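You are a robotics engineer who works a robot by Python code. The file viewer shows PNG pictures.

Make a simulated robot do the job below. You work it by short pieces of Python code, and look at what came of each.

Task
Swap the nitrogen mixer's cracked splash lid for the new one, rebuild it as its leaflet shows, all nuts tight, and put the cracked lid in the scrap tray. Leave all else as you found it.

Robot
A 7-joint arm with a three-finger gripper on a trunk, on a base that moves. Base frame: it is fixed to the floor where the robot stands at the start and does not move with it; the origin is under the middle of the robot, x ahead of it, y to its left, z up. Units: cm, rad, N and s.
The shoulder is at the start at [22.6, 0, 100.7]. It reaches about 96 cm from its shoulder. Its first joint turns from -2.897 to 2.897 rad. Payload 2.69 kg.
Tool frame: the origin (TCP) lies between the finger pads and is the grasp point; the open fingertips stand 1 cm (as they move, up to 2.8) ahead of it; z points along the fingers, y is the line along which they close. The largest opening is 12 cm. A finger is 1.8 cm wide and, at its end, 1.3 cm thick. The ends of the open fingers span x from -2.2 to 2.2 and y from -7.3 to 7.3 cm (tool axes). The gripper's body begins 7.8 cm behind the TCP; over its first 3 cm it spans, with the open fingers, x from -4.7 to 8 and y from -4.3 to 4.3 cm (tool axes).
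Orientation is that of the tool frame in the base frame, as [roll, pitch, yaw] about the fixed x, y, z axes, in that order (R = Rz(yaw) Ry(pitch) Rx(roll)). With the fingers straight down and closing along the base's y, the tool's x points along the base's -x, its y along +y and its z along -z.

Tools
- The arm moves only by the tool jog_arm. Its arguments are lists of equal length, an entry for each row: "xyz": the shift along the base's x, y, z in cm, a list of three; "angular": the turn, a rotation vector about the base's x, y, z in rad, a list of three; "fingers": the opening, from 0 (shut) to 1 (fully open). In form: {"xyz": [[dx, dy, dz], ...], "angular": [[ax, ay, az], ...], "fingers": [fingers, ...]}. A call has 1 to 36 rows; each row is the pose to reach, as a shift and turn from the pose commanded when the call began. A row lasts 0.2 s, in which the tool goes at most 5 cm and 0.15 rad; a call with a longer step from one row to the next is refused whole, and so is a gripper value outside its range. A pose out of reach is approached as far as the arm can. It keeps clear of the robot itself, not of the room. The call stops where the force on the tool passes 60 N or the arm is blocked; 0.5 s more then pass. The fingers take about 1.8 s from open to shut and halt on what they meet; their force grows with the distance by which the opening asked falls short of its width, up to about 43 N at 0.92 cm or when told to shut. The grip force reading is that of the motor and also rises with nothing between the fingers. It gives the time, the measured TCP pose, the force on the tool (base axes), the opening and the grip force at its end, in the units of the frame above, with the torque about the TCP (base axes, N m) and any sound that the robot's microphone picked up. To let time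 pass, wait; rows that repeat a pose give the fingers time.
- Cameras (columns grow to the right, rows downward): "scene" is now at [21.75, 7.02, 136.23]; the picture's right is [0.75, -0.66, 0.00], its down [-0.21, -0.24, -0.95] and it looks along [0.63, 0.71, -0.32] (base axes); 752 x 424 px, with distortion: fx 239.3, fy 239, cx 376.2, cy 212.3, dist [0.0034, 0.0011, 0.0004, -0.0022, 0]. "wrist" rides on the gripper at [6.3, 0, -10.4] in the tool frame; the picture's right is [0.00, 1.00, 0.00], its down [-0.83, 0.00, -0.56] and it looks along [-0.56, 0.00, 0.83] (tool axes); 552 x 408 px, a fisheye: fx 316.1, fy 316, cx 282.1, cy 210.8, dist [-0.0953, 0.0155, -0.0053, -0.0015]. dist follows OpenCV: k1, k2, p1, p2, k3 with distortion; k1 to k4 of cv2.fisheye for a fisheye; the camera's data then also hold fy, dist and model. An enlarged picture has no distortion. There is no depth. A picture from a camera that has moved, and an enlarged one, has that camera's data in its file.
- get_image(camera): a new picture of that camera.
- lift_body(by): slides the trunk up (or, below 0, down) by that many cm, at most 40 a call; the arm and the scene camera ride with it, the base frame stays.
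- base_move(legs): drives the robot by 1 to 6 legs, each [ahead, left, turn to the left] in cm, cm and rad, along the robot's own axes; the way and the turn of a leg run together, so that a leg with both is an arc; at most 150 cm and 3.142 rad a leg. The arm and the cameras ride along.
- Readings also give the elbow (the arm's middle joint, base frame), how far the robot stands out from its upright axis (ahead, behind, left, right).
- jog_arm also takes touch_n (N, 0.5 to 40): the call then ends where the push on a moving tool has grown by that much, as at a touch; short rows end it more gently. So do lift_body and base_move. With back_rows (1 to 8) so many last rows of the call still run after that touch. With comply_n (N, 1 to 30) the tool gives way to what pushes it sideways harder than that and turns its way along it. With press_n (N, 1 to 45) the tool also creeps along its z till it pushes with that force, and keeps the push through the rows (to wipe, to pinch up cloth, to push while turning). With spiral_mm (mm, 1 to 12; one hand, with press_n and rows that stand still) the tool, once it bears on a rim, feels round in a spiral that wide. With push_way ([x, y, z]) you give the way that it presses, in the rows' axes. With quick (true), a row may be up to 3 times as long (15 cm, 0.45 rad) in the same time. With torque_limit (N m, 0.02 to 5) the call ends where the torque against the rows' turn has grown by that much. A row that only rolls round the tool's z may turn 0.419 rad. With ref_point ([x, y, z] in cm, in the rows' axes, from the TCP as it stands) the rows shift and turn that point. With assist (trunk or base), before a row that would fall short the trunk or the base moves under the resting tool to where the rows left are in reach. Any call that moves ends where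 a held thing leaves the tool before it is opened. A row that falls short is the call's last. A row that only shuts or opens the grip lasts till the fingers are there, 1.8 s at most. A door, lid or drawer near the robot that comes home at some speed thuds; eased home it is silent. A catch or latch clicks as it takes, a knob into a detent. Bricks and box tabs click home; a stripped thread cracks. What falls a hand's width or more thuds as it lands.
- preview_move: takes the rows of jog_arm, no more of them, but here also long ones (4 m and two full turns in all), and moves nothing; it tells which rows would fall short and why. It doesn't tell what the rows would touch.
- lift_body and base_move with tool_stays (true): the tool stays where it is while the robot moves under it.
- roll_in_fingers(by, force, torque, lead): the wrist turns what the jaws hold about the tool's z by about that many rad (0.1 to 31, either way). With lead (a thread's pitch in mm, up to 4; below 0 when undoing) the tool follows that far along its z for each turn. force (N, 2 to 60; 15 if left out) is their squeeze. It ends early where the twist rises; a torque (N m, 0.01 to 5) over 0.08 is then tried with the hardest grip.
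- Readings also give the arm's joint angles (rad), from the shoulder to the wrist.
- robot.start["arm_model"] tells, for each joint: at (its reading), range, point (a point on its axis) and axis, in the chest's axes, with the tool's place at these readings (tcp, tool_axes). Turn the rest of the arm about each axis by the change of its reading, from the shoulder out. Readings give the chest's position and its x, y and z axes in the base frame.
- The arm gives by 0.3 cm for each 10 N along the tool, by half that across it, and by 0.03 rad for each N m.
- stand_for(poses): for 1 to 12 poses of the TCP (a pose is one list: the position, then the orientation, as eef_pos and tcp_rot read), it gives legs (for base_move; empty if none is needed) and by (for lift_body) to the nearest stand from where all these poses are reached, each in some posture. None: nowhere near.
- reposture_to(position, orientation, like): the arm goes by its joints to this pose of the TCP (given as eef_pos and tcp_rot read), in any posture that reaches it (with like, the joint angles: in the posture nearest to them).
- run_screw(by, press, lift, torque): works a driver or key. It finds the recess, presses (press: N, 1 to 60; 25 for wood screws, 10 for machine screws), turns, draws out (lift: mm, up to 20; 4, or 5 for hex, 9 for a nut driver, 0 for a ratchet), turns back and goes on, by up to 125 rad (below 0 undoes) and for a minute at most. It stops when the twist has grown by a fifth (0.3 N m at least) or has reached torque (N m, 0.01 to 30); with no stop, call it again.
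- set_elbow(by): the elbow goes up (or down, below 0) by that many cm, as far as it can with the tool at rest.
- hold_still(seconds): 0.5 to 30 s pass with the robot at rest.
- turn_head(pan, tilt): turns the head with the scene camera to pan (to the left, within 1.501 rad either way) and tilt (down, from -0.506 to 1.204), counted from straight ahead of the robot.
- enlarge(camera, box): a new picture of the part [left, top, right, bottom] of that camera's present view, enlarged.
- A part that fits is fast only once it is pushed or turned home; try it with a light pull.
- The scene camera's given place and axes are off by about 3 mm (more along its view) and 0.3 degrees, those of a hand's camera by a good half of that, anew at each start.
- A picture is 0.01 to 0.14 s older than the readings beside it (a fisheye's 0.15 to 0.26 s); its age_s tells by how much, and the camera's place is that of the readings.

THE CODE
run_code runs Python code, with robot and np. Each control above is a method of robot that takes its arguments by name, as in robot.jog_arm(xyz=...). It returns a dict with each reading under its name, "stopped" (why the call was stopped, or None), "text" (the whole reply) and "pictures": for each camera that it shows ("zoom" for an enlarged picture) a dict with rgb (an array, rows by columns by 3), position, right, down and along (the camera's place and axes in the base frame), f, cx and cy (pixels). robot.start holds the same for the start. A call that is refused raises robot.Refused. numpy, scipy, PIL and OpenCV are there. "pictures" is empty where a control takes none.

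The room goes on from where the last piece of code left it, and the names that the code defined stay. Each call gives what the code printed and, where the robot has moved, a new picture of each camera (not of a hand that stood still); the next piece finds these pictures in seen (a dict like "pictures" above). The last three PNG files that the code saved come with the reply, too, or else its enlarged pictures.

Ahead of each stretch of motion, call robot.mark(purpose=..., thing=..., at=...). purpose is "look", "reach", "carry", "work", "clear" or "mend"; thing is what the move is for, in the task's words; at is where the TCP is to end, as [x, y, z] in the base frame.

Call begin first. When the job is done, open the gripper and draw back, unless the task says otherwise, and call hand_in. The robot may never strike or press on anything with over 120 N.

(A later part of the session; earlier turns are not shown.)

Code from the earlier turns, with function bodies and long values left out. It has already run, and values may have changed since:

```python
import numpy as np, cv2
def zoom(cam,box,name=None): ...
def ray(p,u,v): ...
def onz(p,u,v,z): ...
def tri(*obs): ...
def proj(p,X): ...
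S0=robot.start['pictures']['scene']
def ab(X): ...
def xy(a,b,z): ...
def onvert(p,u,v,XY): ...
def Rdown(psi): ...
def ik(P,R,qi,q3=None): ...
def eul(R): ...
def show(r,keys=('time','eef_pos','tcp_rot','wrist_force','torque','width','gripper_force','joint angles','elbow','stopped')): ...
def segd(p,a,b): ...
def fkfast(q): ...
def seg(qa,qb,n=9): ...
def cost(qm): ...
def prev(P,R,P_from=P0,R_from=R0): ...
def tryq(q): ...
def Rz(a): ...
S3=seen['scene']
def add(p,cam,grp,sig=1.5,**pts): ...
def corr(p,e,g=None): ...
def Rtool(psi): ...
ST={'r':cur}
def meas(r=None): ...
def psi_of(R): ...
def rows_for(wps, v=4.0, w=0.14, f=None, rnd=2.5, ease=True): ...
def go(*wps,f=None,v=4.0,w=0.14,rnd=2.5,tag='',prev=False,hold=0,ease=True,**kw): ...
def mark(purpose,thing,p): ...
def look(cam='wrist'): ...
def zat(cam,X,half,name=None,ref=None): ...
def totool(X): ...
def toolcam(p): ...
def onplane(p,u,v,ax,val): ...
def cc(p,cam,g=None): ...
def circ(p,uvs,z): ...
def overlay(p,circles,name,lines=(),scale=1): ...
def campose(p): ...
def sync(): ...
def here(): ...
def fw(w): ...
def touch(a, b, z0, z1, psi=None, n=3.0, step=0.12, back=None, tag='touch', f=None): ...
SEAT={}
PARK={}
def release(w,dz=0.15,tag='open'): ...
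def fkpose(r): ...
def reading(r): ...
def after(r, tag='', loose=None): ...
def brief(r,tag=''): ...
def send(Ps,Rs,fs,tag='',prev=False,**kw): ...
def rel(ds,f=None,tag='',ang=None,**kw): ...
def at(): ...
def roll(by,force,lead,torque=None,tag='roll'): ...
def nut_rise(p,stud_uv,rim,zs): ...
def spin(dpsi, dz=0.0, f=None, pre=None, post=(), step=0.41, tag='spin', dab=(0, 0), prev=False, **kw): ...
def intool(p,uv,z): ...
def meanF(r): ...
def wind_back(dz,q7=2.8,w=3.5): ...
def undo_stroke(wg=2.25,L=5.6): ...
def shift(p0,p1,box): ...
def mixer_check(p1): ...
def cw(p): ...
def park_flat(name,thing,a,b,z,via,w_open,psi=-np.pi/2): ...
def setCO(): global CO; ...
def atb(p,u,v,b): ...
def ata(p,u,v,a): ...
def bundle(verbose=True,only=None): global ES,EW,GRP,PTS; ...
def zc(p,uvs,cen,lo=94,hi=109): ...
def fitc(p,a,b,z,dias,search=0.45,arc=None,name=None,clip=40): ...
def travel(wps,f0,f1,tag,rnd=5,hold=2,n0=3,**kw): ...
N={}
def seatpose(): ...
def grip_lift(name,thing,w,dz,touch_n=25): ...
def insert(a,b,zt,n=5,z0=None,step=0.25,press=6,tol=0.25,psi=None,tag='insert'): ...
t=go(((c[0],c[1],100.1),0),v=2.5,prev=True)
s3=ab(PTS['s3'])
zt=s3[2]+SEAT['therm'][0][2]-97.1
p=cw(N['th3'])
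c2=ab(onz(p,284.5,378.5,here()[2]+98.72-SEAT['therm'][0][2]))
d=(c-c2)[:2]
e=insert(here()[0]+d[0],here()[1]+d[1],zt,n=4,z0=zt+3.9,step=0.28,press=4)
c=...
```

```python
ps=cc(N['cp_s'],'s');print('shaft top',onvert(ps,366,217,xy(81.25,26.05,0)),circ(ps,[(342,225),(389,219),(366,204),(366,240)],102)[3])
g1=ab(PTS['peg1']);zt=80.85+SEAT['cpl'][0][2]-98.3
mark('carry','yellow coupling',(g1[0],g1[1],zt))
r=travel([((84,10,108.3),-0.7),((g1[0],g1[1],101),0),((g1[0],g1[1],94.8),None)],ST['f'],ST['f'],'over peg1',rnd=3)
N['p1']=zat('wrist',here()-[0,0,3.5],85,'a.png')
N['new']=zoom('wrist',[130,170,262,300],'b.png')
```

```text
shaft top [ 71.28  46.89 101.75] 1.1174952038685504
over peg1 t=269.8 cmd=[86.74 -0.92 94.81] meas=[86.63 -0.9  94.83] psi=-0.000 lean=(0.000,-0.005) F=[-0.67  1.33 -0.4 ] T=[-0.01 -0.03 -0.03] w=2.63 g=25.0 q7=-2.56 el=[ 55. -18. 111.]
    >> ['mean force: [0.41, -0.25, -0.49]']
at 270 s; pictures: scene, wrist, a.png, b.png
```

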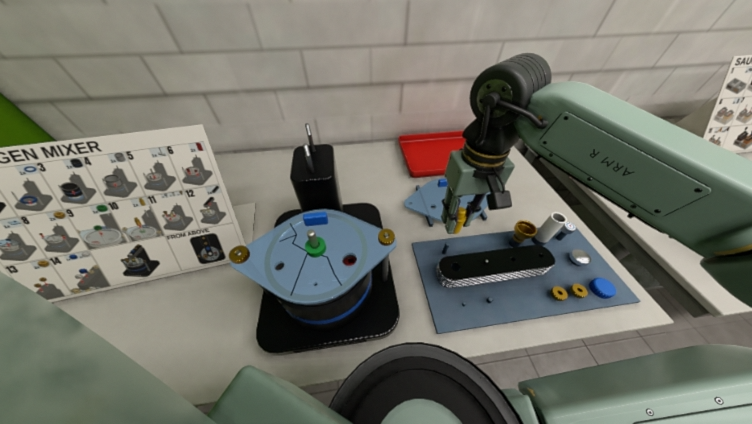

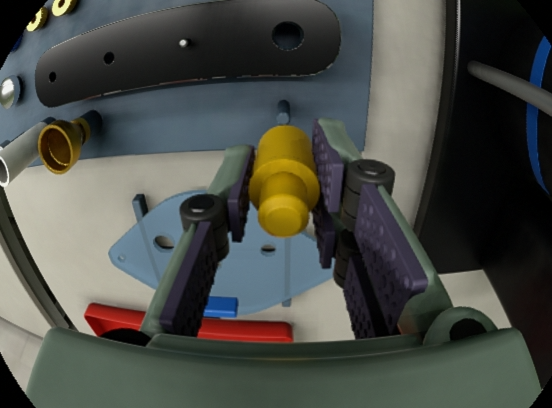

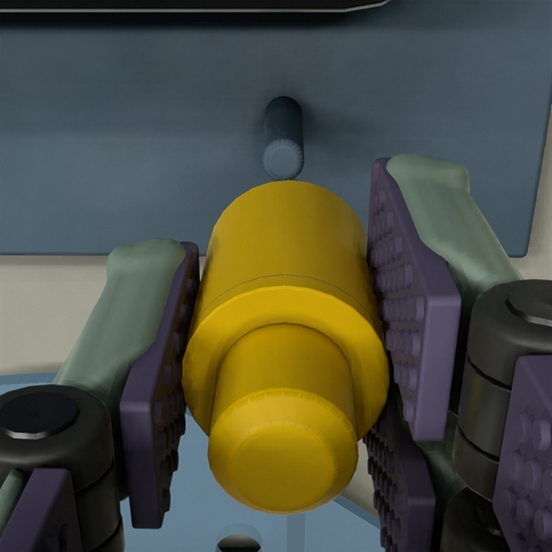

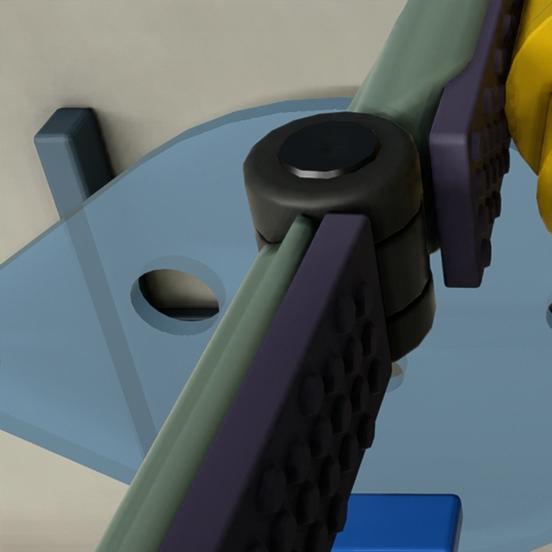

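```python
p=cw(N['p1']);c=ab(onz(p,283.5,160,g1[2]))[:2];print(c)
c2=fitc(p,*here()[:2],here()[2]-4.3,[2.74],arc=(np.pi-1.1,np.pi+1.1),search=0.25,name='a.png');c3=fitc(p,*here()[:2],here()[2]-0.12,[2.76],search=0.25)
d=c-c2;print(d)
T_=here()[:2]+d
go(((T_[0],T_[1],zt+4.9),0),tag='near')
e=insert(T_[0],T_[1],zt,n=4,z0=zt+4.3,step=0.33,press=4,tol=0.35);print(e)
if abs(e)<0.4:
    PARK['cpl']=seatpose()
    mark('clear','yellow coupling',(T_[0],T_[1],92))
    rel([[0,0,0]],f=fw(3.8),tag='open')
    mark('reach','green collar',(81.3,26.1,100.0))
    h=here()
    r=travel([((h[0],h[1],93),None),((83,9,106.3),-0.8),((81.3,26.1,106),-np.pi/2)],ST['f'],fw(4.3),'over collar',n0=4,rnd=3)
    N['co']=zat('wrist',(81.3,26.1,99.5),70,'b.png');c=fitc(cw(N['co']),81.3,26.08,98.35,[3.25],name='c.png')
```

```text
[86.73 -0.9 ]
fit [86.66 -0.83] score 6.32 off map [-0.08  0.09]
fit [86.64 -0.9 ] score 5.25 off map [-0.1   0.02]
[ 0.06 -0.06]
near t=271.1 cmd=[86.8  -0.98 90.05] meas=[86.78 -0.95 90.03] psi=-0.001 lean=(0.001,-0.005) F=[-0.33  0.3  -0.3 ] T=[-0.04  0.03 -0.01] w=2.63 g=24.6 q7=-2.54 el=[ 55. -18. 109.]
insert t=274.9 cmd=[86.82 -0.98 85.28] meas=[86.85 -0.96 85.28] psi=-0.000 lean=(0.000,-0.005) F=[-0.29  0.08  1.1 ] T=[ 0.01  0.02 -0.01] w=2.63 g=23.9 q7=-2.52 el=[ 56. -19. 106.]
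    >> ['stopped in row 17: the force on the tool changed by as much as was asked']
0.13375603638117184
open t=275.4 cmd=[86.82 -0.98 85.28] meas=[86.84 -0.96 85.28] psi=-0.000 lean=(0.000,-0.005) F=[ 0.23  0.45 -0.3 ] T=[-0.03  0.01 -0.02] w=3.74 g=0.0 q7=-2.52 el=[ 56. -19. 106.]
    >> ['mean force: [-0.28, 0.08, -0.13]']
over collar t=279.1 cmd=[ 81.32  26.1  106.  ] meas=[ 81.41  26.09 106.  ] psi=-1.572 lean=(0.003,-0.003) F=[ 0.2  -1.51  0.5 ] T=[-0.01 -0.03 -0.02] w=4.25 g=0.0 q7=-0.19 el=[ 72.  -8. 121.]
    >> ['mean force: [-0.06, 0.61, 0.35]']
fit [81.36 26.19] score 4.06 off map [0.06 0.11]
at 279 s; pictures: scene, wrist, a.png, b.png, c.png
```

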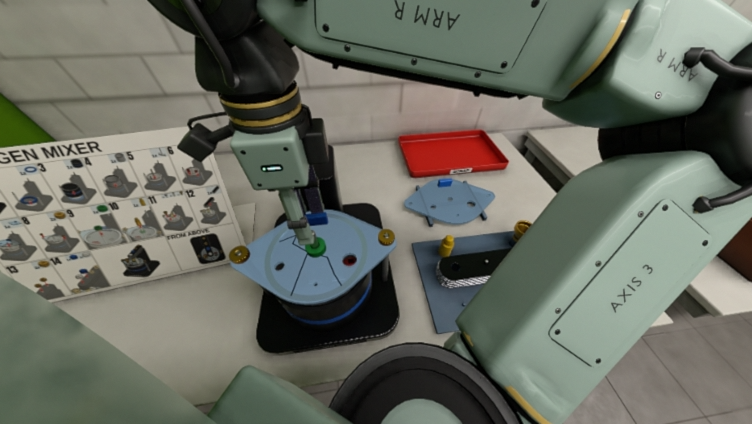

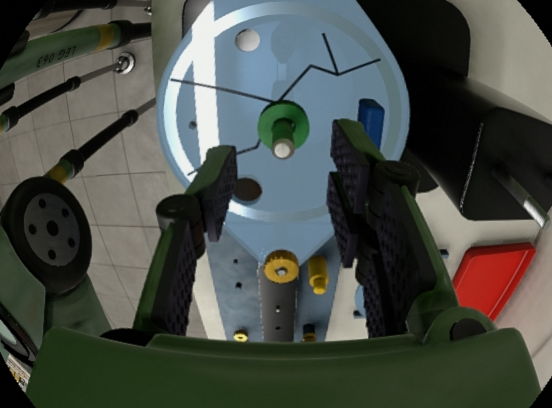

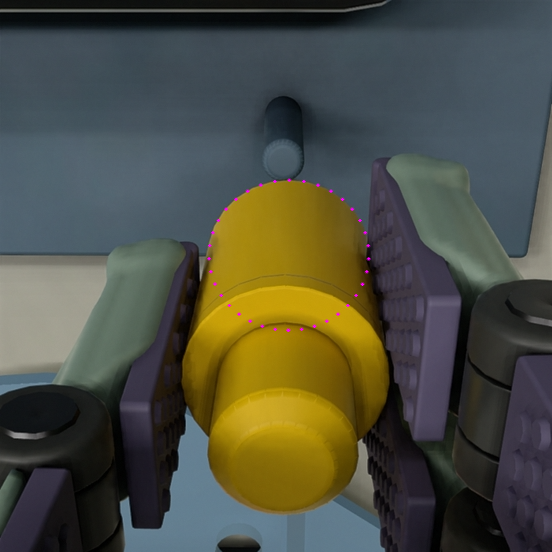

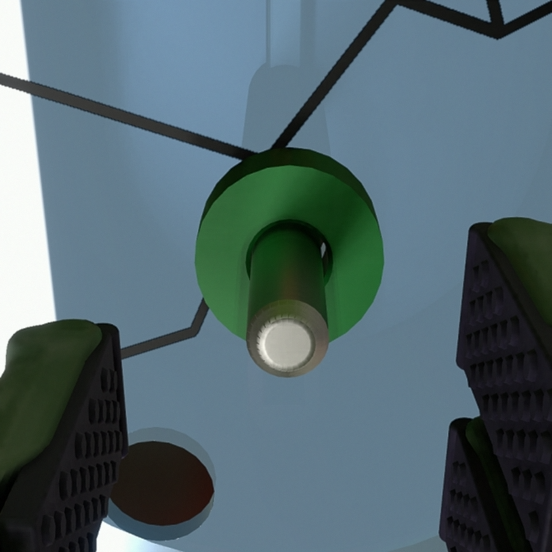

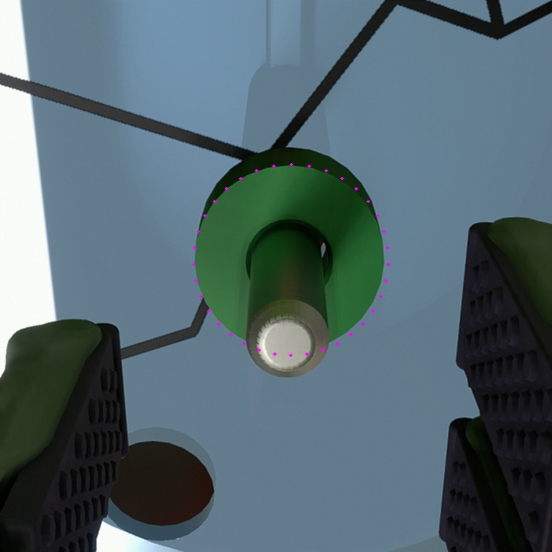

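```python
p=cw(N['co']);print(circ(p,[(196,258),(383,258),(290,165),(218,315),(361,315)],98.35),ab(onz(p,287,343,101.8)))
r=go(((81.33,26.14,100.05),-np.pi/2),v=2.5,tag='down',touch_n=6)
grip_lift('col','green collar',2.55,5.4)
zt=80.85+SEAT['col'][0][2]-97.1
park_flat('col','green collar',88,-9.5,zt,[((84,8,105.5),-2.2)],4.2,psi=-np.pi)
mark('reach','right lid nut',(81.28,14.55,100.1))
h=here()
r=travel([((h[0],h[1],93),None),((83,6,103.5),-4.0),((81.28,14.55,103),-4.4)],ST['f'],fw(3.7),'over nut R',n0=4,rnd=3)
N['nR']=zat('wrist',(81.28,14.55,98.6),60);c=fitc(cw(N['nR']),81.28,14.55,98.6,[2.72],name='a.png')
N['sh']=zoom('scene',[280,205,365,265],'b.png')
```

```text
[81.34 26.25 98.35  3.11  0.  ] [ 81.29  26.23 101.8 ]
down t=282.0 cmd=[ 81.32  26.12 100.03] meas=[81.27 26.02 99.96] psi=-1.570 lean=(0.003,-0.002) F=[-0.05 -0.19 -0.6 ] T=[ 0.02 -0.03  0.  ] w=4.25 g=0.0 q7=-0.07 el=[ 76.  -9. 116.]
grip t=283.1 cmd=[ 81.31  26.1  100.01] meas=[81.28 26.02 99.96] psi=-1.570 lean=(0.003,-0.002) F=[-0.19  1.19 -1.  ] T=[0.04 0.01 0.03] w=3.06 g=17.2 q7=-0.07 el=[ 76.  -9. 116.]
    >> ['mean force: [0.01, -0.08, -0.18]']
lift t=286.1 cmd=[ 81.31  26.08 105.44] meas=[ 81.29  26.   105.54] psi=-1.569 lean=(0.004,-0.003) F=[-0.33  0.3   0.  ] T=[0.   0.01 0.01] w=3.06 g=17.4 q7=-0.09 el=[ 76.  -8. 118.]
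near t=289.8 cmd=[88.   -9.51 85.03] meas=[88.02 -9.56 85.02] psi=-3.140 lean=(0.004,0.000) F=[-0.32  0.71 -0.2 ] T=[ 0.02 -0.03  0.02] w=3.06 g=16.9 q7=0.34 el=[ 53. -18. 108.]
touch t=292.0 cmd=[87.99 -9.5  83.68] meas=[87.97 -9.52 83.68] psi=-3.139 lean=(0.003,0.000) F=[-0.52 -0.37  0.3 ] T=[-0.    0.02  0.02] w=3.06 g=17.3 q7=0.35 el=[ 53. -19. 107.]
    >> ['stopped in row 9: the force on the tool changed by as much as was asked']
open t=292.6 cmd=[87.99 -9.51 83.68] meas=[87.97 -9.52 83.68] psi=-3.139 lean=(0.003,0.000) F=[-0.42 -0.4   0.1 ] T=[0.03 0.   0.03] w=4.18 g=0.1 q7=0.35 el=[ 53. -19. 107.]
    >> ['mean force: [-0.08, -0.06, 0.07]']
over nut R t=295.9 cmd=[ 81.27  14.55 103.02] meas=[ 81.21  14.55 103.07] psi=1.886 lean=(0.004,-0.006) F=[ 0.03 -0.63  0.  ] T=[0.02 0.   0.01] w=3.63 g=0.0 q7=2.29 el=[ 61. -15. 118.]
    >> ['mean force: [0.28, 0.37, -0.06]']
fit [81.34 14.5 ] score 6.02 off map [ 0.06 -0.05]
at 296 s; pictures: scene, wrist, a.png, b.png
```

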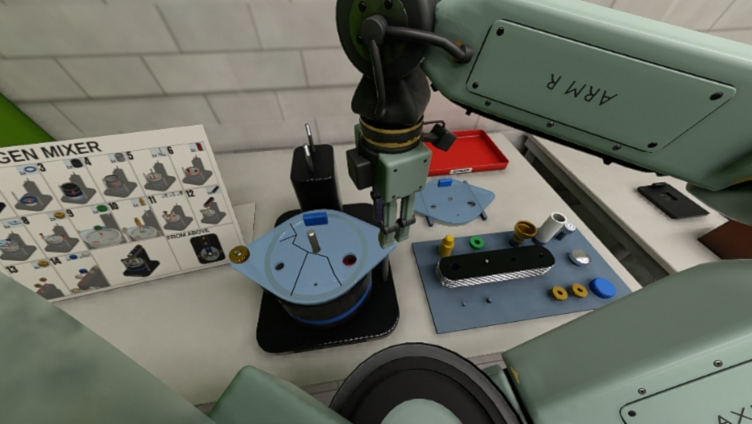

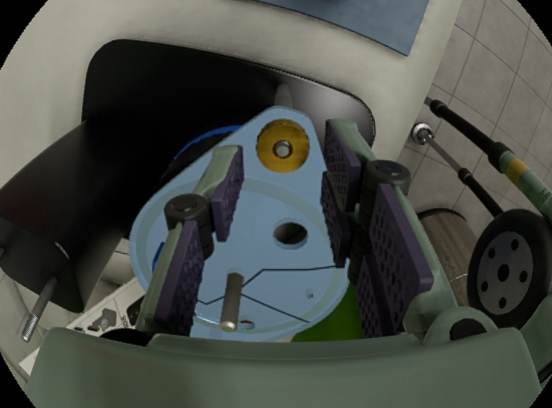

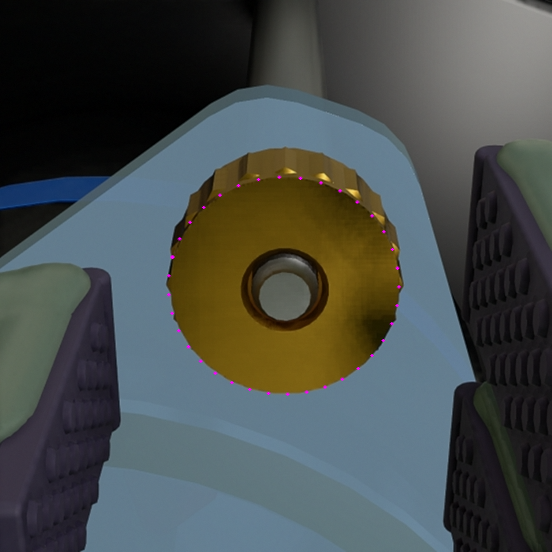

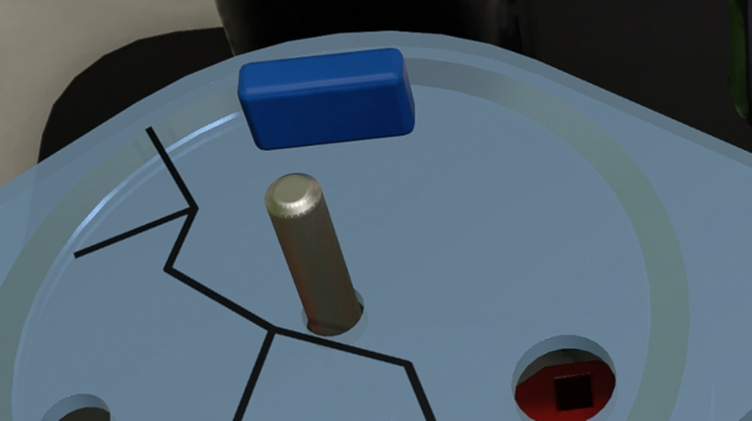

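```python
def unscrew(name,thing,c,z):
    h=here()
    spin(-(2.8-ST['r']['joint angles'][6]),dz=z-h[2],dab=c-h[:2],step=0.1,post=[(0,None)]*2,tag='down')
    N[name+'2']=zat('wrist',(c[0],c[1],z-1.5),60);c=fitc(cw(N[name+'2']),c[0],c[1],z-1.5,[2.72],search=0.3,name='a.png')
    d=c-here()[:2];mark('work',thing,(c[0],c[1],z+0.6))
    spin(5.5,prev=True)
    r=rel([[d[0],d[1],0]]*2,f=fw(1.6),tag='grip') if np.linalg.norm(d)>0.08 else None
    r=spin(0.6,dz=0.012,pre=fw(1.6),step=0.12,torque_limit=1.1,tag='break');assert not r['stopped']
    r=spin(4.9,dz=0.1,f=fw(2.2),tag='undo');turns=5.5;pulled=False;free=False
    for i in range(5):
        assert not r['stopped'] and 'out of reach' not in r['text']
        r=wind_back(-0.2 if pulled else 0);assert not r['stopped']
        pulled=turns+5.5>22.5
        if pulled: free=undo_stroke(L=5.5)
        else: r=spin(5.5,dz=0.11,pre=fw(2.25),tag='undo')
        turns+=5.5
        if free: break
    SEAT[name]=seatpose();return free
free=unscrew('nR','right lid nut',c,100.1);print(free)
N['nR3']=zat('wrist',here()-[0,0,1.5],70,'b.png')
```

```text
down t=297.5 cmd=[ 81.33  14.49 100.08] meas=[ 81.31  14.44 100.01] psi=1.378 lean=(-0.003,-0.002) F=[ 0.1  -0.03 -0.2 ] T=[-0.02  0.01 -0.02] w=3.63 g=0.0 q7=2.73 el=[ 59. -14. 120.]
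    >> ['mean force: [-0.1, -0.17, 0.21]']
fit [81.35 14.43] score 5.88 off map [ 0.01 -0.07]
every row is in reach
break t=299.7 cmd=[ 81.33  14.49 100.08] meas=[ 81.38  14.51 100.07] psi=1.975 lean=(-0.000,-0.002) F=[ 2.71  0.8  -0.4 ] T=[-0.05  0.01 -0.02] w=2.51 g=35.8 q7=2.27 el=[ 63. -15. 115.]
undo t=302.5 cmd=[ 81.34  14.49 100.17] meas=[ 81.31  14.46 100.12] psi=0.595 lean=(-0.003,-0.006) F=[-3.4  -1.75  0.8 ] T=[-0.03  0.05 -0.01] w=2.51 g=10.6 q7=-2.56 el=[ 66. -16. 112.]
back t=306.2 cmd=[ 81.35  14.49 100.17] meas=[ 81.44  14.49 100.17] psi=1.515 lean=(-0.003,-0.002) F=[ 0.39 -0.11 -0.6 ] T=[ 0.02 -0.01  0.03] w=3.58 g=0.2 q7=2.63 el=[ 60. -14. 118.]
undo t=310.1 cmd=[ 81.35  14.49 100.28] meas=[ 81.32  14.46 100.3 ] psi=0.739 lean=(-0.002,-0.008) F=[ 1.18 -2.82 -1.5 ] T=[-0.05  0.11  0.02] w=2.53 g=9.6 q7=-2.66 el=[ 67. -16. 111.]
back t=313.8 cmd=[ 81.35  14.49 100.28] meas=[ 81.34  14.46 100.27] psi=1.554 lean=(-0.001,-0.001) F=[ 1.06 -0.3   0.6 ] T=[-0.    0.02  0.  ] w=3.48 g=0.0 q7=2.59 el=[ 60. -14. 119.]
undo t=317.6 cmd=[ 81.34  14.49 100.39] meas=[ 81.31  14.46 100.38] psi=0.780 lean=(-0.000,-0.001) F=[-0.52 -4.84  0.6 ] T=[-0.04  0.   -0.03] w=2.57 g=8.5 q7=-2.70 el=[ 67. -16. 111.]
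back t=321.3 cmd=[ 81.35  14.5  100.4 ] meas=[ 81.37  14.54 100.47] psi=1.550 lean=(-0.002,-0.001) F=[ 1.11 -0.1   0.4 ] T=[ 0.    0.05 -0.01] w=3.47 g=0.1 q7=2.62 el=[ 61. -14. 118.]
undo t=324.9 cmd=[ 81.35  14.49 100.51] meas=[ 81.39  14.39 100.51] psi=0.777 lean=(-0.002,-0.005) F=[-0.48 -3.19 -0.4 ] T=[-0.11  0.   -0.01] w=2.52 g=8.8 q7=-2.72 el=[ 67. -16. 112.]
back t=328.7 cmd=[ 81.35  14.5  100.5 ] meas=[ 81.34  14.52 100.45] psi=1.539 lean=(-0.004,0.003) F=[-1.01  0.49 -0.2 ] T=[-0.03 -0.02 -0.04] w=3.46 g=0.1 q7=2.62 el=[ 61. -14. 118.]
undo t=332.9 cmd=[ 81.36  14.5  100.81] meas=[ 81.41  14.55 100.78] psi=0.759 lean=(0.002,-0.002) F=[-0.63 -0.03  0.  ] T=[ 0.02 -0.01  0.02] w=2.53 g=9.2 q7=-2.67 el=[ 68. -16. 110.]
    >> ['mean force: [0.18, 0.18, -0.85]']
True
at 333 s; pictures: scene, wrist, a.png, b.png
```

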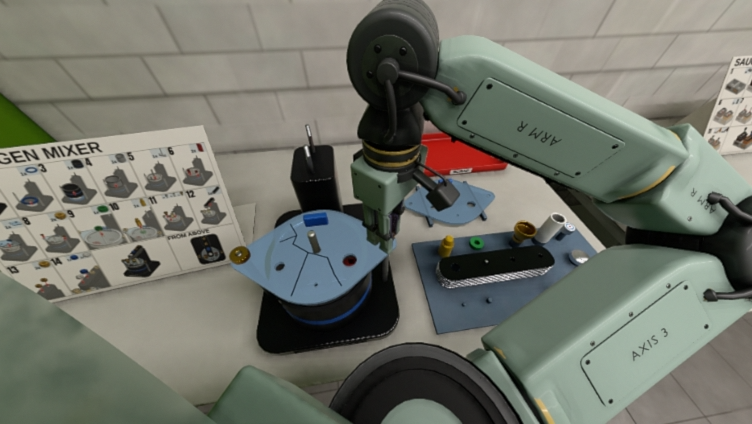

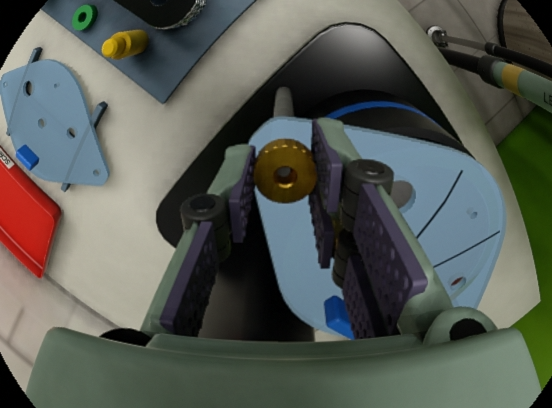

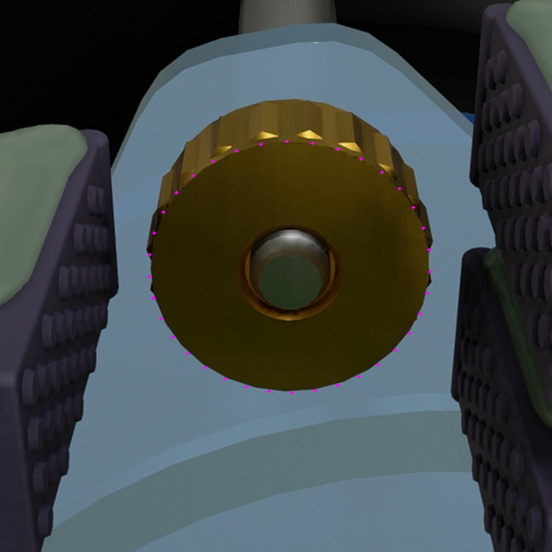

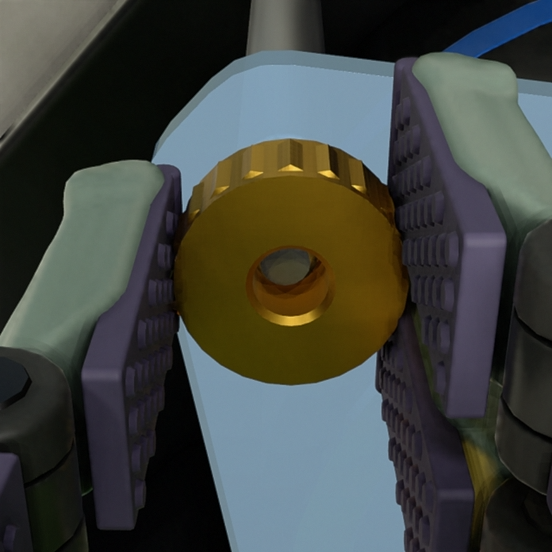

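```python
print('leaflet corners',ab(tri((S0,394,206),(S3,205,126))[0]),ab(onz(S3,246,258,80.3)))
mark('carry','right lid nut',(73,-16.6,83.8))
r=rel([[0,0,z] for z in (0.4,0.9,1.4,1.9,2.3)],f=fw(2.05),touch_n=8,tag='lift');assert not r['stopped']
park_flat('nR','right lid nut',73.0,-16.6,83.8,[((79,4,102),-0.2)],3.7)
mark('reach','left lid nut',(81.35,37.55,100.1))
h=here()
r=travel([((h[0],h[1],91),None),((78,8,106.5),-2.8),((79.5,32,106.5),-3.9),((81.35,37.55,103),-4.1)],ST['f'],fw(3.7),'over nut L',n0=4,rnd=3)
N['nL']=zat('wrist',(81.35,37.55,98.6),60);c=fitc(cw(N['nL']),81.35,37.55,98.6,[2.72],name='a.png')
```

```text
leaflet corners [103.96  45.31 108.27] [92.54 46.53 80.3 ]
lift t=334.3 cmd=[ 81.36  14.51 103.12] meas=[ 81.37  14.53 103.18] psi=0.760 lean=(0.003,-0.002) F=[ 0.76 -0.63 -0.8 ] T=[-0.02  0.02  0.02] w=2.53 g=16.0 q7=-2.67 el=[ 68. -16. 112.]
near t=338.8 cmd=[ 72.99 -16.61  85.11] meas=[ 72.96 -16.66  85.15] psi=-1.565 lean=(0.001,-0.000) F=[-0.22 -0.04 -1.1 ] T=[ 0.01 -0.01  0.  ] w=2.53 g=15.6 q7=-1.58 el=[ 37. -13. 107.]
touch t=340.9 cmd=[ 73.02 -16.6   83.79] meas=[ 73.09 -16.58  83.79] psi=-1.565 lean=(0.000,-0.001) F=[ 0.5  -0.45 -0.3 ] T=[-0.05  0.    0.01] w=2.53 g=15.8 q7=-1.57 el=[ 37. -13. 106.]
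    >> ['stopped in row 8: the force on the tool changed by as much as was asked']
open t=341.8 cmd=[ 73.02 -16.6   83.81] meas=[ 73.   -16.6   83.83] psi=-1.572 lean=(-0.001,-0.000) F=[-0.67  0.19  0.3 ] T=[ 0.05 -0.    0.  ] w=3.73 g=0.1 q7=-1.57 el=[ 37. -13. 106.]
    >> ['mean force: [-0.23, 0.09, 0.08]']
over nut L t=346.8 cmd=[ 81.35  37.59 103.02] meas=[ 81.34  37.75 103.05] psi=2.185 lean=(-0.000,0.001) F=[ 0.03  0.1  -0.1 ] T=[-0.01 -0.01 -0.02] w=3.73 g=0.1 q7=2.64 el=[ 83.   2. 120.]
    >> ['mean force: [0.6, -0.02, 0.27]']
fit [81.38 37.5 ] score 6.01 off map [ 0.03 -0.05]
at 347 s; pictures: scene, wrist, a.png
```

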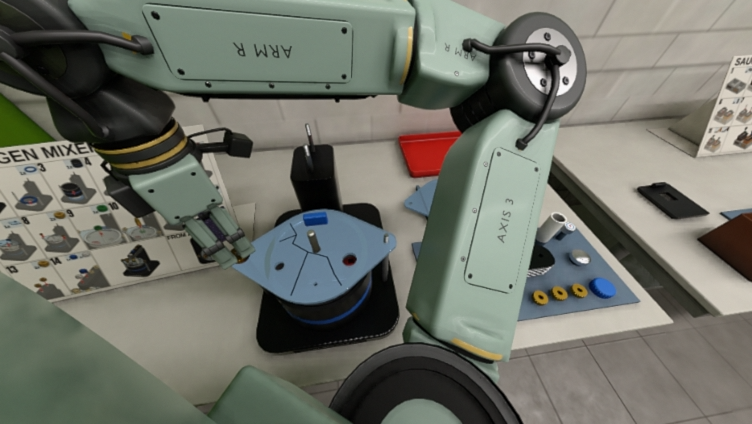

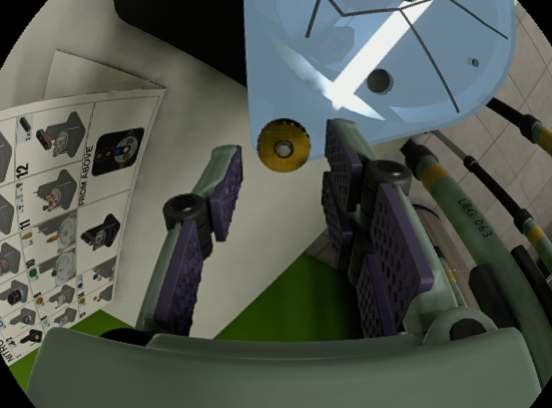

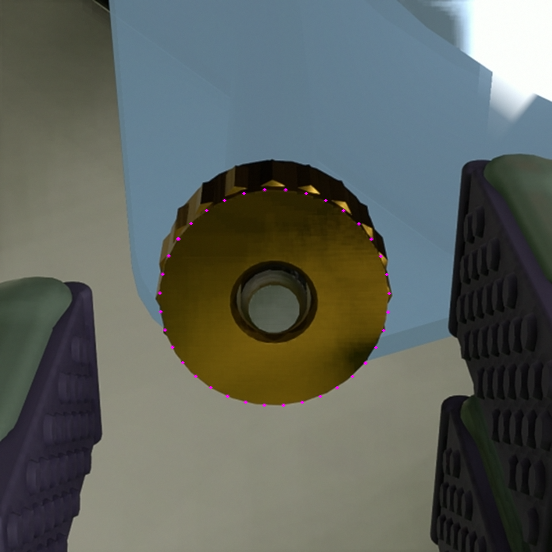

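```python
free=unscrew('nL','left lid nut',c,100.1);print(free)
N['nL3']=zat('wrist',here()-[0,0,1.5],70,'b.png')
```

```text
down t=347.7 cmd=[ 81.38  37.49 100.08] meas=[ 81.36  37.44 100.02] psi=2.028 lean=(-0.000,0.001) F=[ 0.1  -0.03 -0.1 ] T=[0.01 0.03 0.01] w=3.73 g=0.0 q7=2.83 el=[ 84.   2. 118.]
    >> ['mean force: [0.28, -0.12, -0.58]']
fit [81.35 37.52] score 5.73 off map [-0.03  0.02]
every row is in reach
break t=349.9 cmd=[ 81.39  37.49 100.1 ] meas=[ 81.46  37.5  100.12] psi=2.625 lean=(-0.000,0.000) F=[0.74 0.42 1.5 ] T=[-0.01  0.   -0.01] w=2.51 g=32.1 q7=2.32 el=[ 87.   3. 114.]
undo t=352.8 cmd=[ 81.38  37.51 100.17] meas=[ 81.33  37.57 100.12] psi=1.243 lean=(-0.003,-0.003) F=[-1.05 -1.89  2.2 ] T=[-0.05 -0.01 -0.03] w=2.51 g=10.9 q7=-2.53 el=[ 88.   4. 112.]
back t=356.3 cmd=[ 81.38  37.51 100.16] meas=[ 81.39  37.51 100.12] psi=2.193 lean=(0.002,0.001) F=[ 0.13  0.48 -0.1 ] T=[ 0.03  0.   -0.01] w=3.5 g=0.2 q7=2.70 el=[ 85.   2. 117.]
undo t=360.2 cmd=[ 81.37  37.52 100.28] meas=[ 81.34  37.57 100.3 ] psi=1.413 lean=(-0.003,-0.001) F=[-0.91  0.46  0.1 ] T=[ 0.   -0.03 -0.05] w=2.53 g=9.4 q7=-2.70 el=[ 88.   4. 112.]
back t=363.8 cmd=[ 81.37  37.51 100.27] meas=[ 81.32  37.49 100.25] psi=2.194 lean=(0.003,0.001) F=[ 0.   0.  -0.3] T=[ 0.01 -0.    0.  ] w=3.43 g=0.0 q7=2.67 el=[ 84.   2. 118.]
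undo t=367.7 cmd=[ 81.36  37.51 100.39] meas=[ 81.36  37.47 100.46] psi=1.417 lean=(-0.003,-0.002) F=[ 0.18  1.4  -0.4 ] T=[ 0.01  0.1  -0.02] w=2.52 g=9.4 q7=-2.69 el=[ 89.   4. 111.]
back t=371.3 cmd=[ 81.38  37.5  100.4 ] meas=[ 81.44  37.44 100.42] psi=2.207 lean=(0.002,0.002) F=[0.82 0.71 0.  ] T=[0.   0.01 0.02] w=3.45 g=0.0 q7=2.67 el=[ 84.   2. 117.]
undo t=375.2 cmd=[ 81.38  37.5  100.51] meas=[ 81.42  37.5  100.53] psi=1.432 lean=(-0.002,-0.005) F=[-0.25 -0.14  0.7 ] T=[ 0.03 -0.05 -0.04] w=2.51 g=8.6 q7=-2.71 el=[ 88.   4. 112.]
back t=378.9 cmd=[ 81.38  37.5  100.51] meas=[ 81.34  37.51 100.51] psi=2.202 lean=(-0.001,-0.002) F=[-0.48  0.13 -0.8 ] T=[-0.    0.02  0.04] w=3.45 g=0.0 q7=2.67 el=[ 84.   2. 118.]
undo t=382.8 cmd=[ 81.38  37.49 100.81] meas=[ 81.39  37.42 100.75] psi=1.422 lean=(-0.001,0.002) F=[-0.5  -0.69 -0.3 ] T=[-0.04  0.02  0.01] w=2.52 g=8.7 q7=-2.68 el=[ 88.   4. 111.]
    >> ['mean force: [-0.31, -0.22, 0.24]']
True
at 383 s; pictures: scene, wrist, a.png, b.png
```

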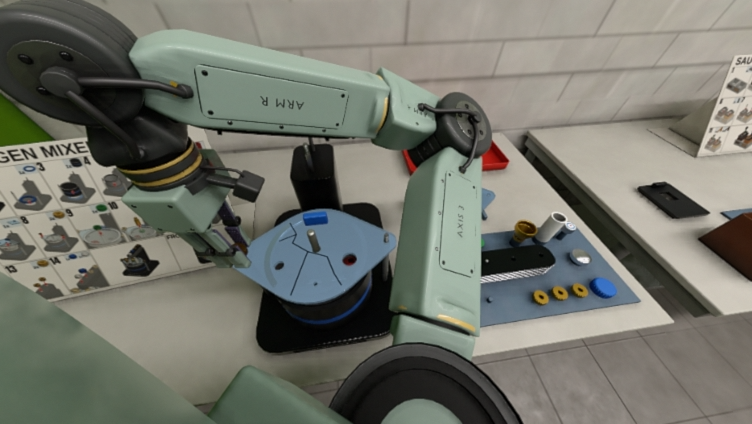

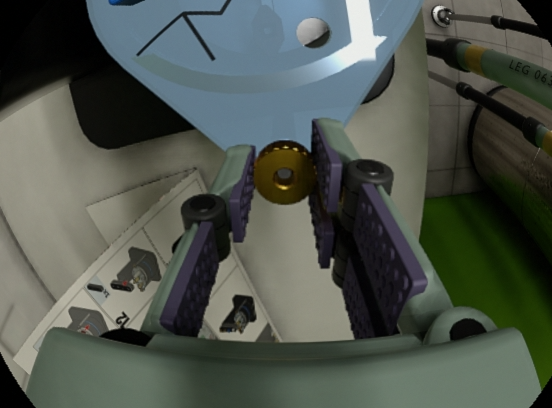

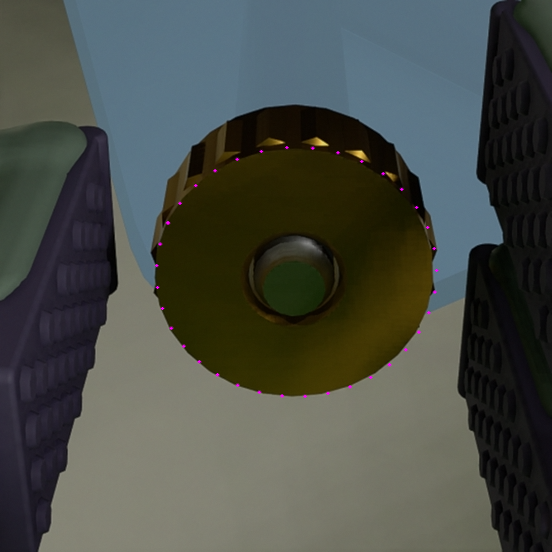

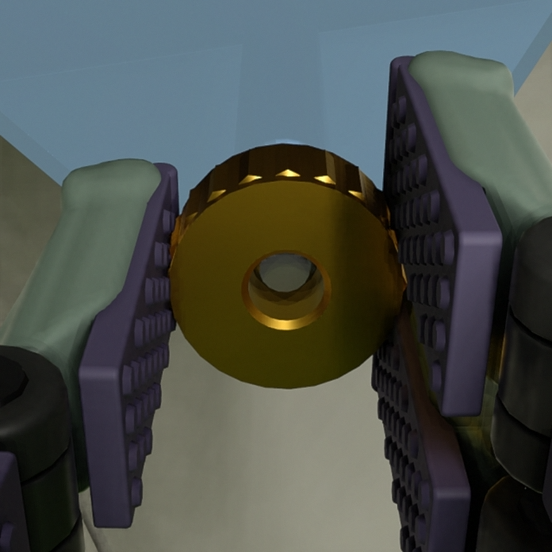

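```python
mark('carry','left lid nut',(73,-12.2,83.8))
r=rel([[0,0,z] for z in (0.4,0.9,1.4,1.9,2.3)],f=fw(2.05),touch_n=8,tag='lift');assert not r['stopped']
park_flat('nL','left lid nut',73.0,-12.2,83.8,[((78.5,33,106.5),1.1),((77,8,105.5),-0.2)],3.7)
O={};O['tray']=zoom('scene',[392,122,520,194],'a.png');O['lid']=zoom('scene',[225,195,405,305],'b.png')
```

```text
lift t=384.2 cmd=[ 81.36  37.49 103.11] meas=[ 81.29  37.5  103.12] psi=1.419 lean=(-0.002,-0.001) F=[-1.24  0.03 -1.2 ] T=[ 0.01  0.02 -0.01] w=2.52 g=16.7 q7=-2.68 el=[ 89.   5. 112.]
near t=389.6 cmd=[ 73.01 -12.2   85.09] meas=[ 73.06 -12.19  85.05] psi=-1.573 lean=(-0.002,-0.004) F=[-0.22  0.69 -0.8 ] T=[ 0.03 -0.02 -0.01] w=2.52 g=16.0 q7=-1.45 el=[ 37. -13. 107.]
touch t=391.8 cmd=[ 73.   -12.22  83.79] meas=[ 72.99 -12.29  83.79] psi=-1.572 lean=(-0.001,-0.004) F=[-0.08 -0.29  0.4 ] T=[-0.01  0.01  0.01] w=2.52 g=15.8 q7=-1.45 el=[ 37. -13. 106.]
    >> ['stopped in row 9: the force on the tool changed by as much as was asked']
open t=392.4 cmd=[ 73.   -12.24  83.78] meas=[ 72.99 -12.29  83.78] psi=-1.572 lean=(-0.001,-0.004) F=[ 0.1  -0.03  0.  ] T=[ 0.02  0.06 -0.02] w=3.74 g=0.2 q7=-1.45 el=[ 37. -13. 106.]
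    >> ['mean force: [-0.07, -0.34, -0.02]']
at 392 s; pictures: scene, wrist, a.png, b.png
```

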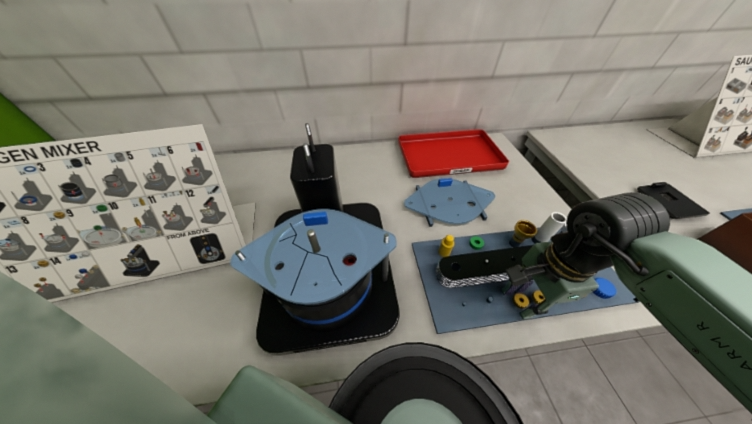

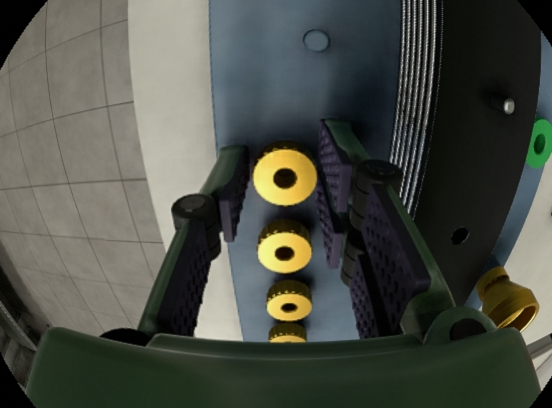

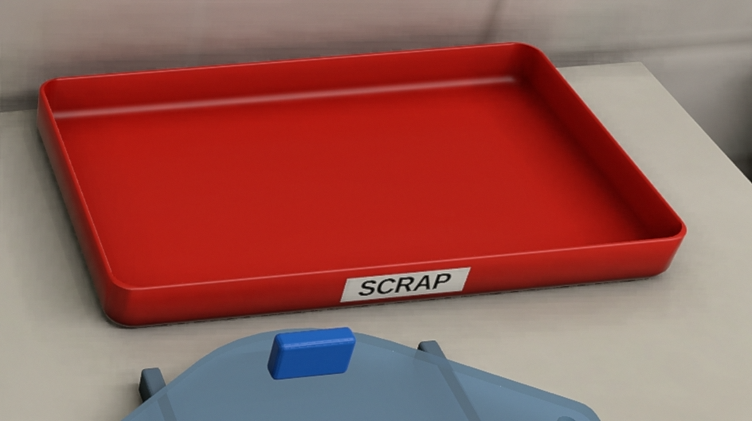

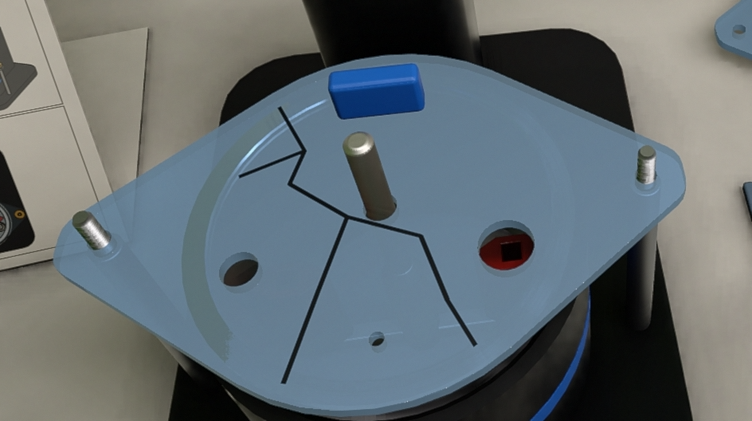

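```python
pt=cc(O['tray'],'s')
f0=ab(onz(pt,400,303,80.4));print('front bottom',f0,ab(onz(pt,125,327,80.4)),ab(onz(pt,655,276,80.4)))
zr=ata(pt,402,264,f0[0])[2];print('rim',zr)
for uv in [(130,287),(670,236),(110,270),(42,90),(60,78),(520,42),(545,53),(685,226)]: print(uv,ab(onz(pt,*uv,zr)))
for uv in [(55,117),(515,80)]: print('floor back',ab(onz(pt,*uv,80.8)))
pl=cc(O['lid'],'s')
for uv in [(338,119),(424,112),(413,55),(360,410),(55,256),(686,182)]: print(uv,ab(onz(pl,*uv,97.1)))
print('tab top',ata(pl,333,83,86.3),ata(pl,420,77,86.3),ab(onz(pl,335,68,99.9)),ab(onz(pl,416,64,99.9)))
for P_,ps_ in [((120,-14,84.5),np.pi/2),((120,-14,90),np.pi/2),((121,-13,84.5),np.pi/2),((119,-13,84.5),np.pi/2)]:
    Ps,Rs=rows_for([((88,0,105),-np.pi/2),((104,-12,100),-np.pi),(P_,-1.5*np.pi)],v=5,w=0.15);send(Ps,Rs,[0.3]*len(Ps),str(P_),prev=True)
```

```text
front bottom [114.64 -15.96  80.4 ] [114.82  -0.38  80.4 ] [114.87 -31.1   80.4 ]
rim 83.17645270304821
(130, 287) [114.82  -0.32  83.18]
(670, 236) [114.91 -30.81  83.18]
(110, 270) [116.36   0.39  83.18]
(42, 90) [134.19   0.44  83.18]
(60, 78) [135.38  -0.95  83.18]
(520, 42) [135.4  -31.3   83.18]
(545, 53) [133.9  -32.31  83.18]
(685, 226) [115.64 -32.08  83.18]
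floor back [134.78  -0.69  80.8 ]
floor back [134.77 -31.5   80.8 ]
(338, 119) [86.28 28.03 97.1 ]
(424, 112) [86.14 24.11 97.1 ]
(413, 55) [89.79 24.61 97.1 ]
(360, 410) [72.55 26.55 97.1 ]
(55, 256) [80.7  39.14 97.1 ]
(686, 182) [80.62 12.85 97.1 ]
tab top [86.3 27.7 99.6] [86.3  23.94 99.38] [86.9  27.58 99.9 ] [86.64 24.04 99.9 ]
(120, -14, 84.5) 29 rows: every row is in reach
(120, -14, 90) 29 rows: every row is in reach
(121, -13, 84.5) 29 rows: every row is in reach
(119, -13, 84.5) 29 rows: every row is in reach
at 392 s; pictures: scene, wrist
```

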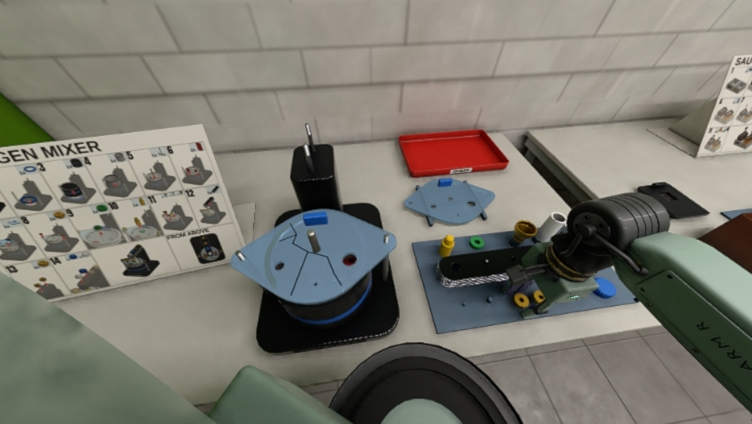

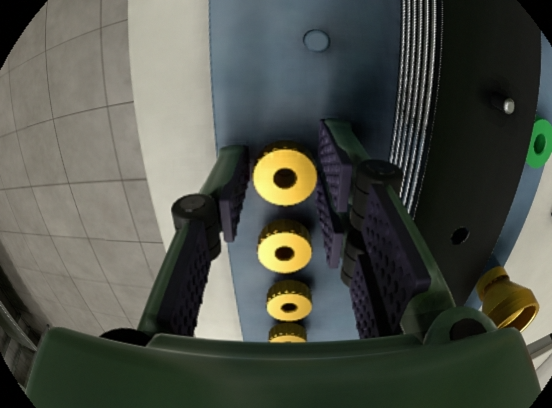

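```python
mark('reach','cracked lid',(86.8,26.0,100.15))
h=here()
r=travel([((h[0],h[1],91),None),((84,8,105),None),((86.8,26.0,104.3),-np.pi/2)],ST['f'],fw(2.6),'over tab',n0=4,rnd=3)
O['tab']=zat('wrist',(86.8,26,99),70,'a.png');O['w']=ST['img']
O['sL']=zoom('wrist',[130,0,260,110],'b.png');O['sR']=zoom('wrist',[150,230,270,335],'c.png')
```

```text
over tab t=396.1 cmd=[ 86.8   26.01 104.31] meas=[ 86.79  26.04 104.33] psi=-1.574 lean=(0.001,0.002) F=[-1.03 -0.34 -0.7 ] T=[ 0.    0.01 -0.01] w=2.64 g=0.1 q7=-0.22 el=[ 77.  -7. 118.]
    >> ['mean force: [-0.03, 0.33, 0.13]']
at 396 s; pictures: scene, wrist, a.png, b.png, c.png
```

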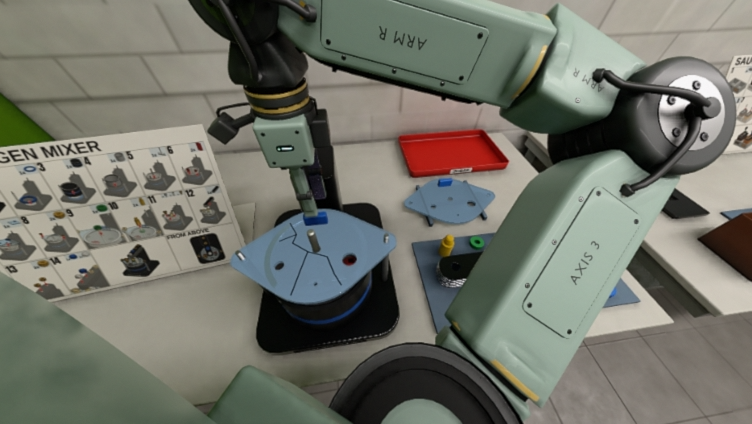

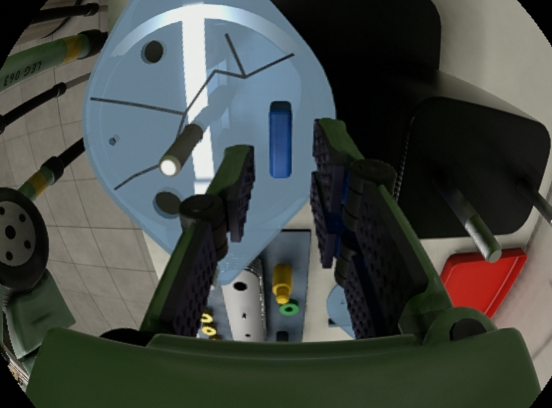

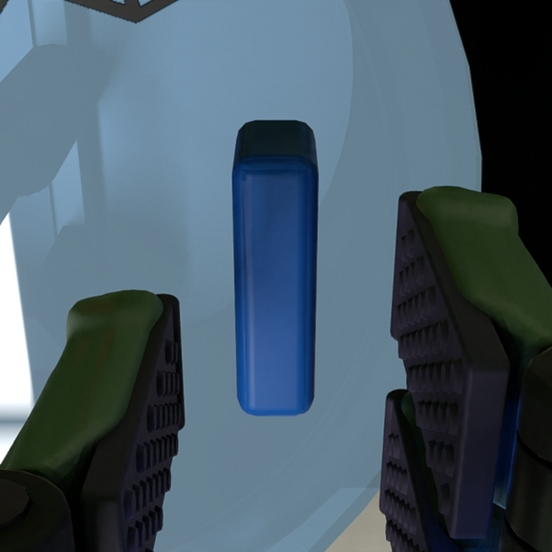

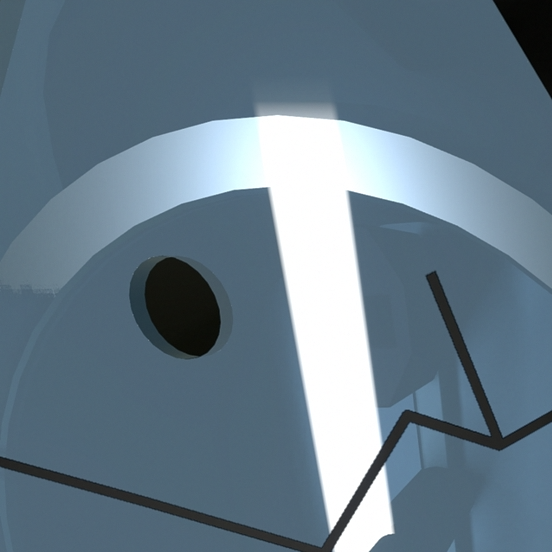

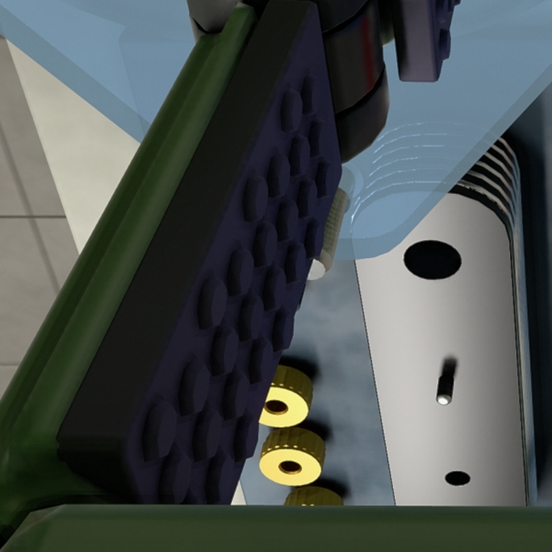

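```python
p=cw(O['tab'])
for z in (99.3,99.6):
    print([ab(onz(p,*uv,z))[:2] for uv in [(233,180),(238,400),(318,180),(313,400),(275,155),(276,415)]])
print('base end',ab(onz(p,275,121,97.1)),'column',ab(onz(cw(O['w']),399,180,102.7)),ab(onz(cw(O['w']),405,140,102.7)))
e0=ab(onz(p,233,180,99.4));e1=ab(onz(p,318,180,99.4));e2=ab(onz(p,238,400,99.4));e3=ab(onz(p,313,400,99.4))
ta=(e0[0]+e1[0]+e2[0]+e3[0])/4;yaw=-((e0[0]+e1[0])-(e2[0]+e3[0]))/((e0[1]+e1[1])-(e2[1]+e3[1]));print(ta,yaw)
r=go(((ta,26.03,100.15),-np.pi/2),v=2.5,tag='down',hold=2)
O['g0']=ST['img'];O['g0z']=zoom('wrist',[60,20,330,290],'a.png')
mark('work','cracked lid',(ta,26.03,100.15))
r=rel([[0,0,0]]*4,f=fw(0.1),tag='grip')
SEAT['lid']=seatpose();O['g1']=ST['img'];O['g1z']=zoom('wrist',[60,20,330,290],'b.png')
```

```text
[array([86.08, 27.75]), array([86.07, 24.39]), array([87.24, 27.75]), array([87.23, 24.39]), array([86.65, 28.09]), array([86.66, 24.13])]
[array([86.09, 27.84]), array([86.09, 24.54]), array([87.23, 27.84]), array([87.22, 24.54]), array([86.65, 28.17]), array([86.66, 24.28])]
base end [86.64 28.   97.1 ] column [ 92.07  25.93 102.7 ] [ 92.03  27.91 102.7 ]
86.65454613647871 -0.0025954610744925947
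down t=397.4 cmd=[ 86.67  26.03 100.15] meas=[ 86.76  26.05 100.14] psi=-1.572 lean=(0.001,0.001) F=[ 0.28 -0.49 -0.3 ] T=[0. 0. 0.] w=2.64 g=0.0 q7=-0.20 el=[ 77.  -8. 116.]
    >> ['mean force: [0.45, -0.08, 0.28]']
grip t=399.0 cmd=[ 86.69  26.04 100.14] meas=[ 86.76  26.04 100.12] psi=-1.572 lean=(0.002,0.002) F=[0.08 0.29 0.  ] T=[ 0.01 -0.01  0.01] w=1.22 g=42.8 q7=-0.20 el=[ 77.  -8. 116.]
    >> ['mean force: [0.17, 0.1, 0.04]']
at 399 s; pictures: scene, wrist, a.png, b.png
```

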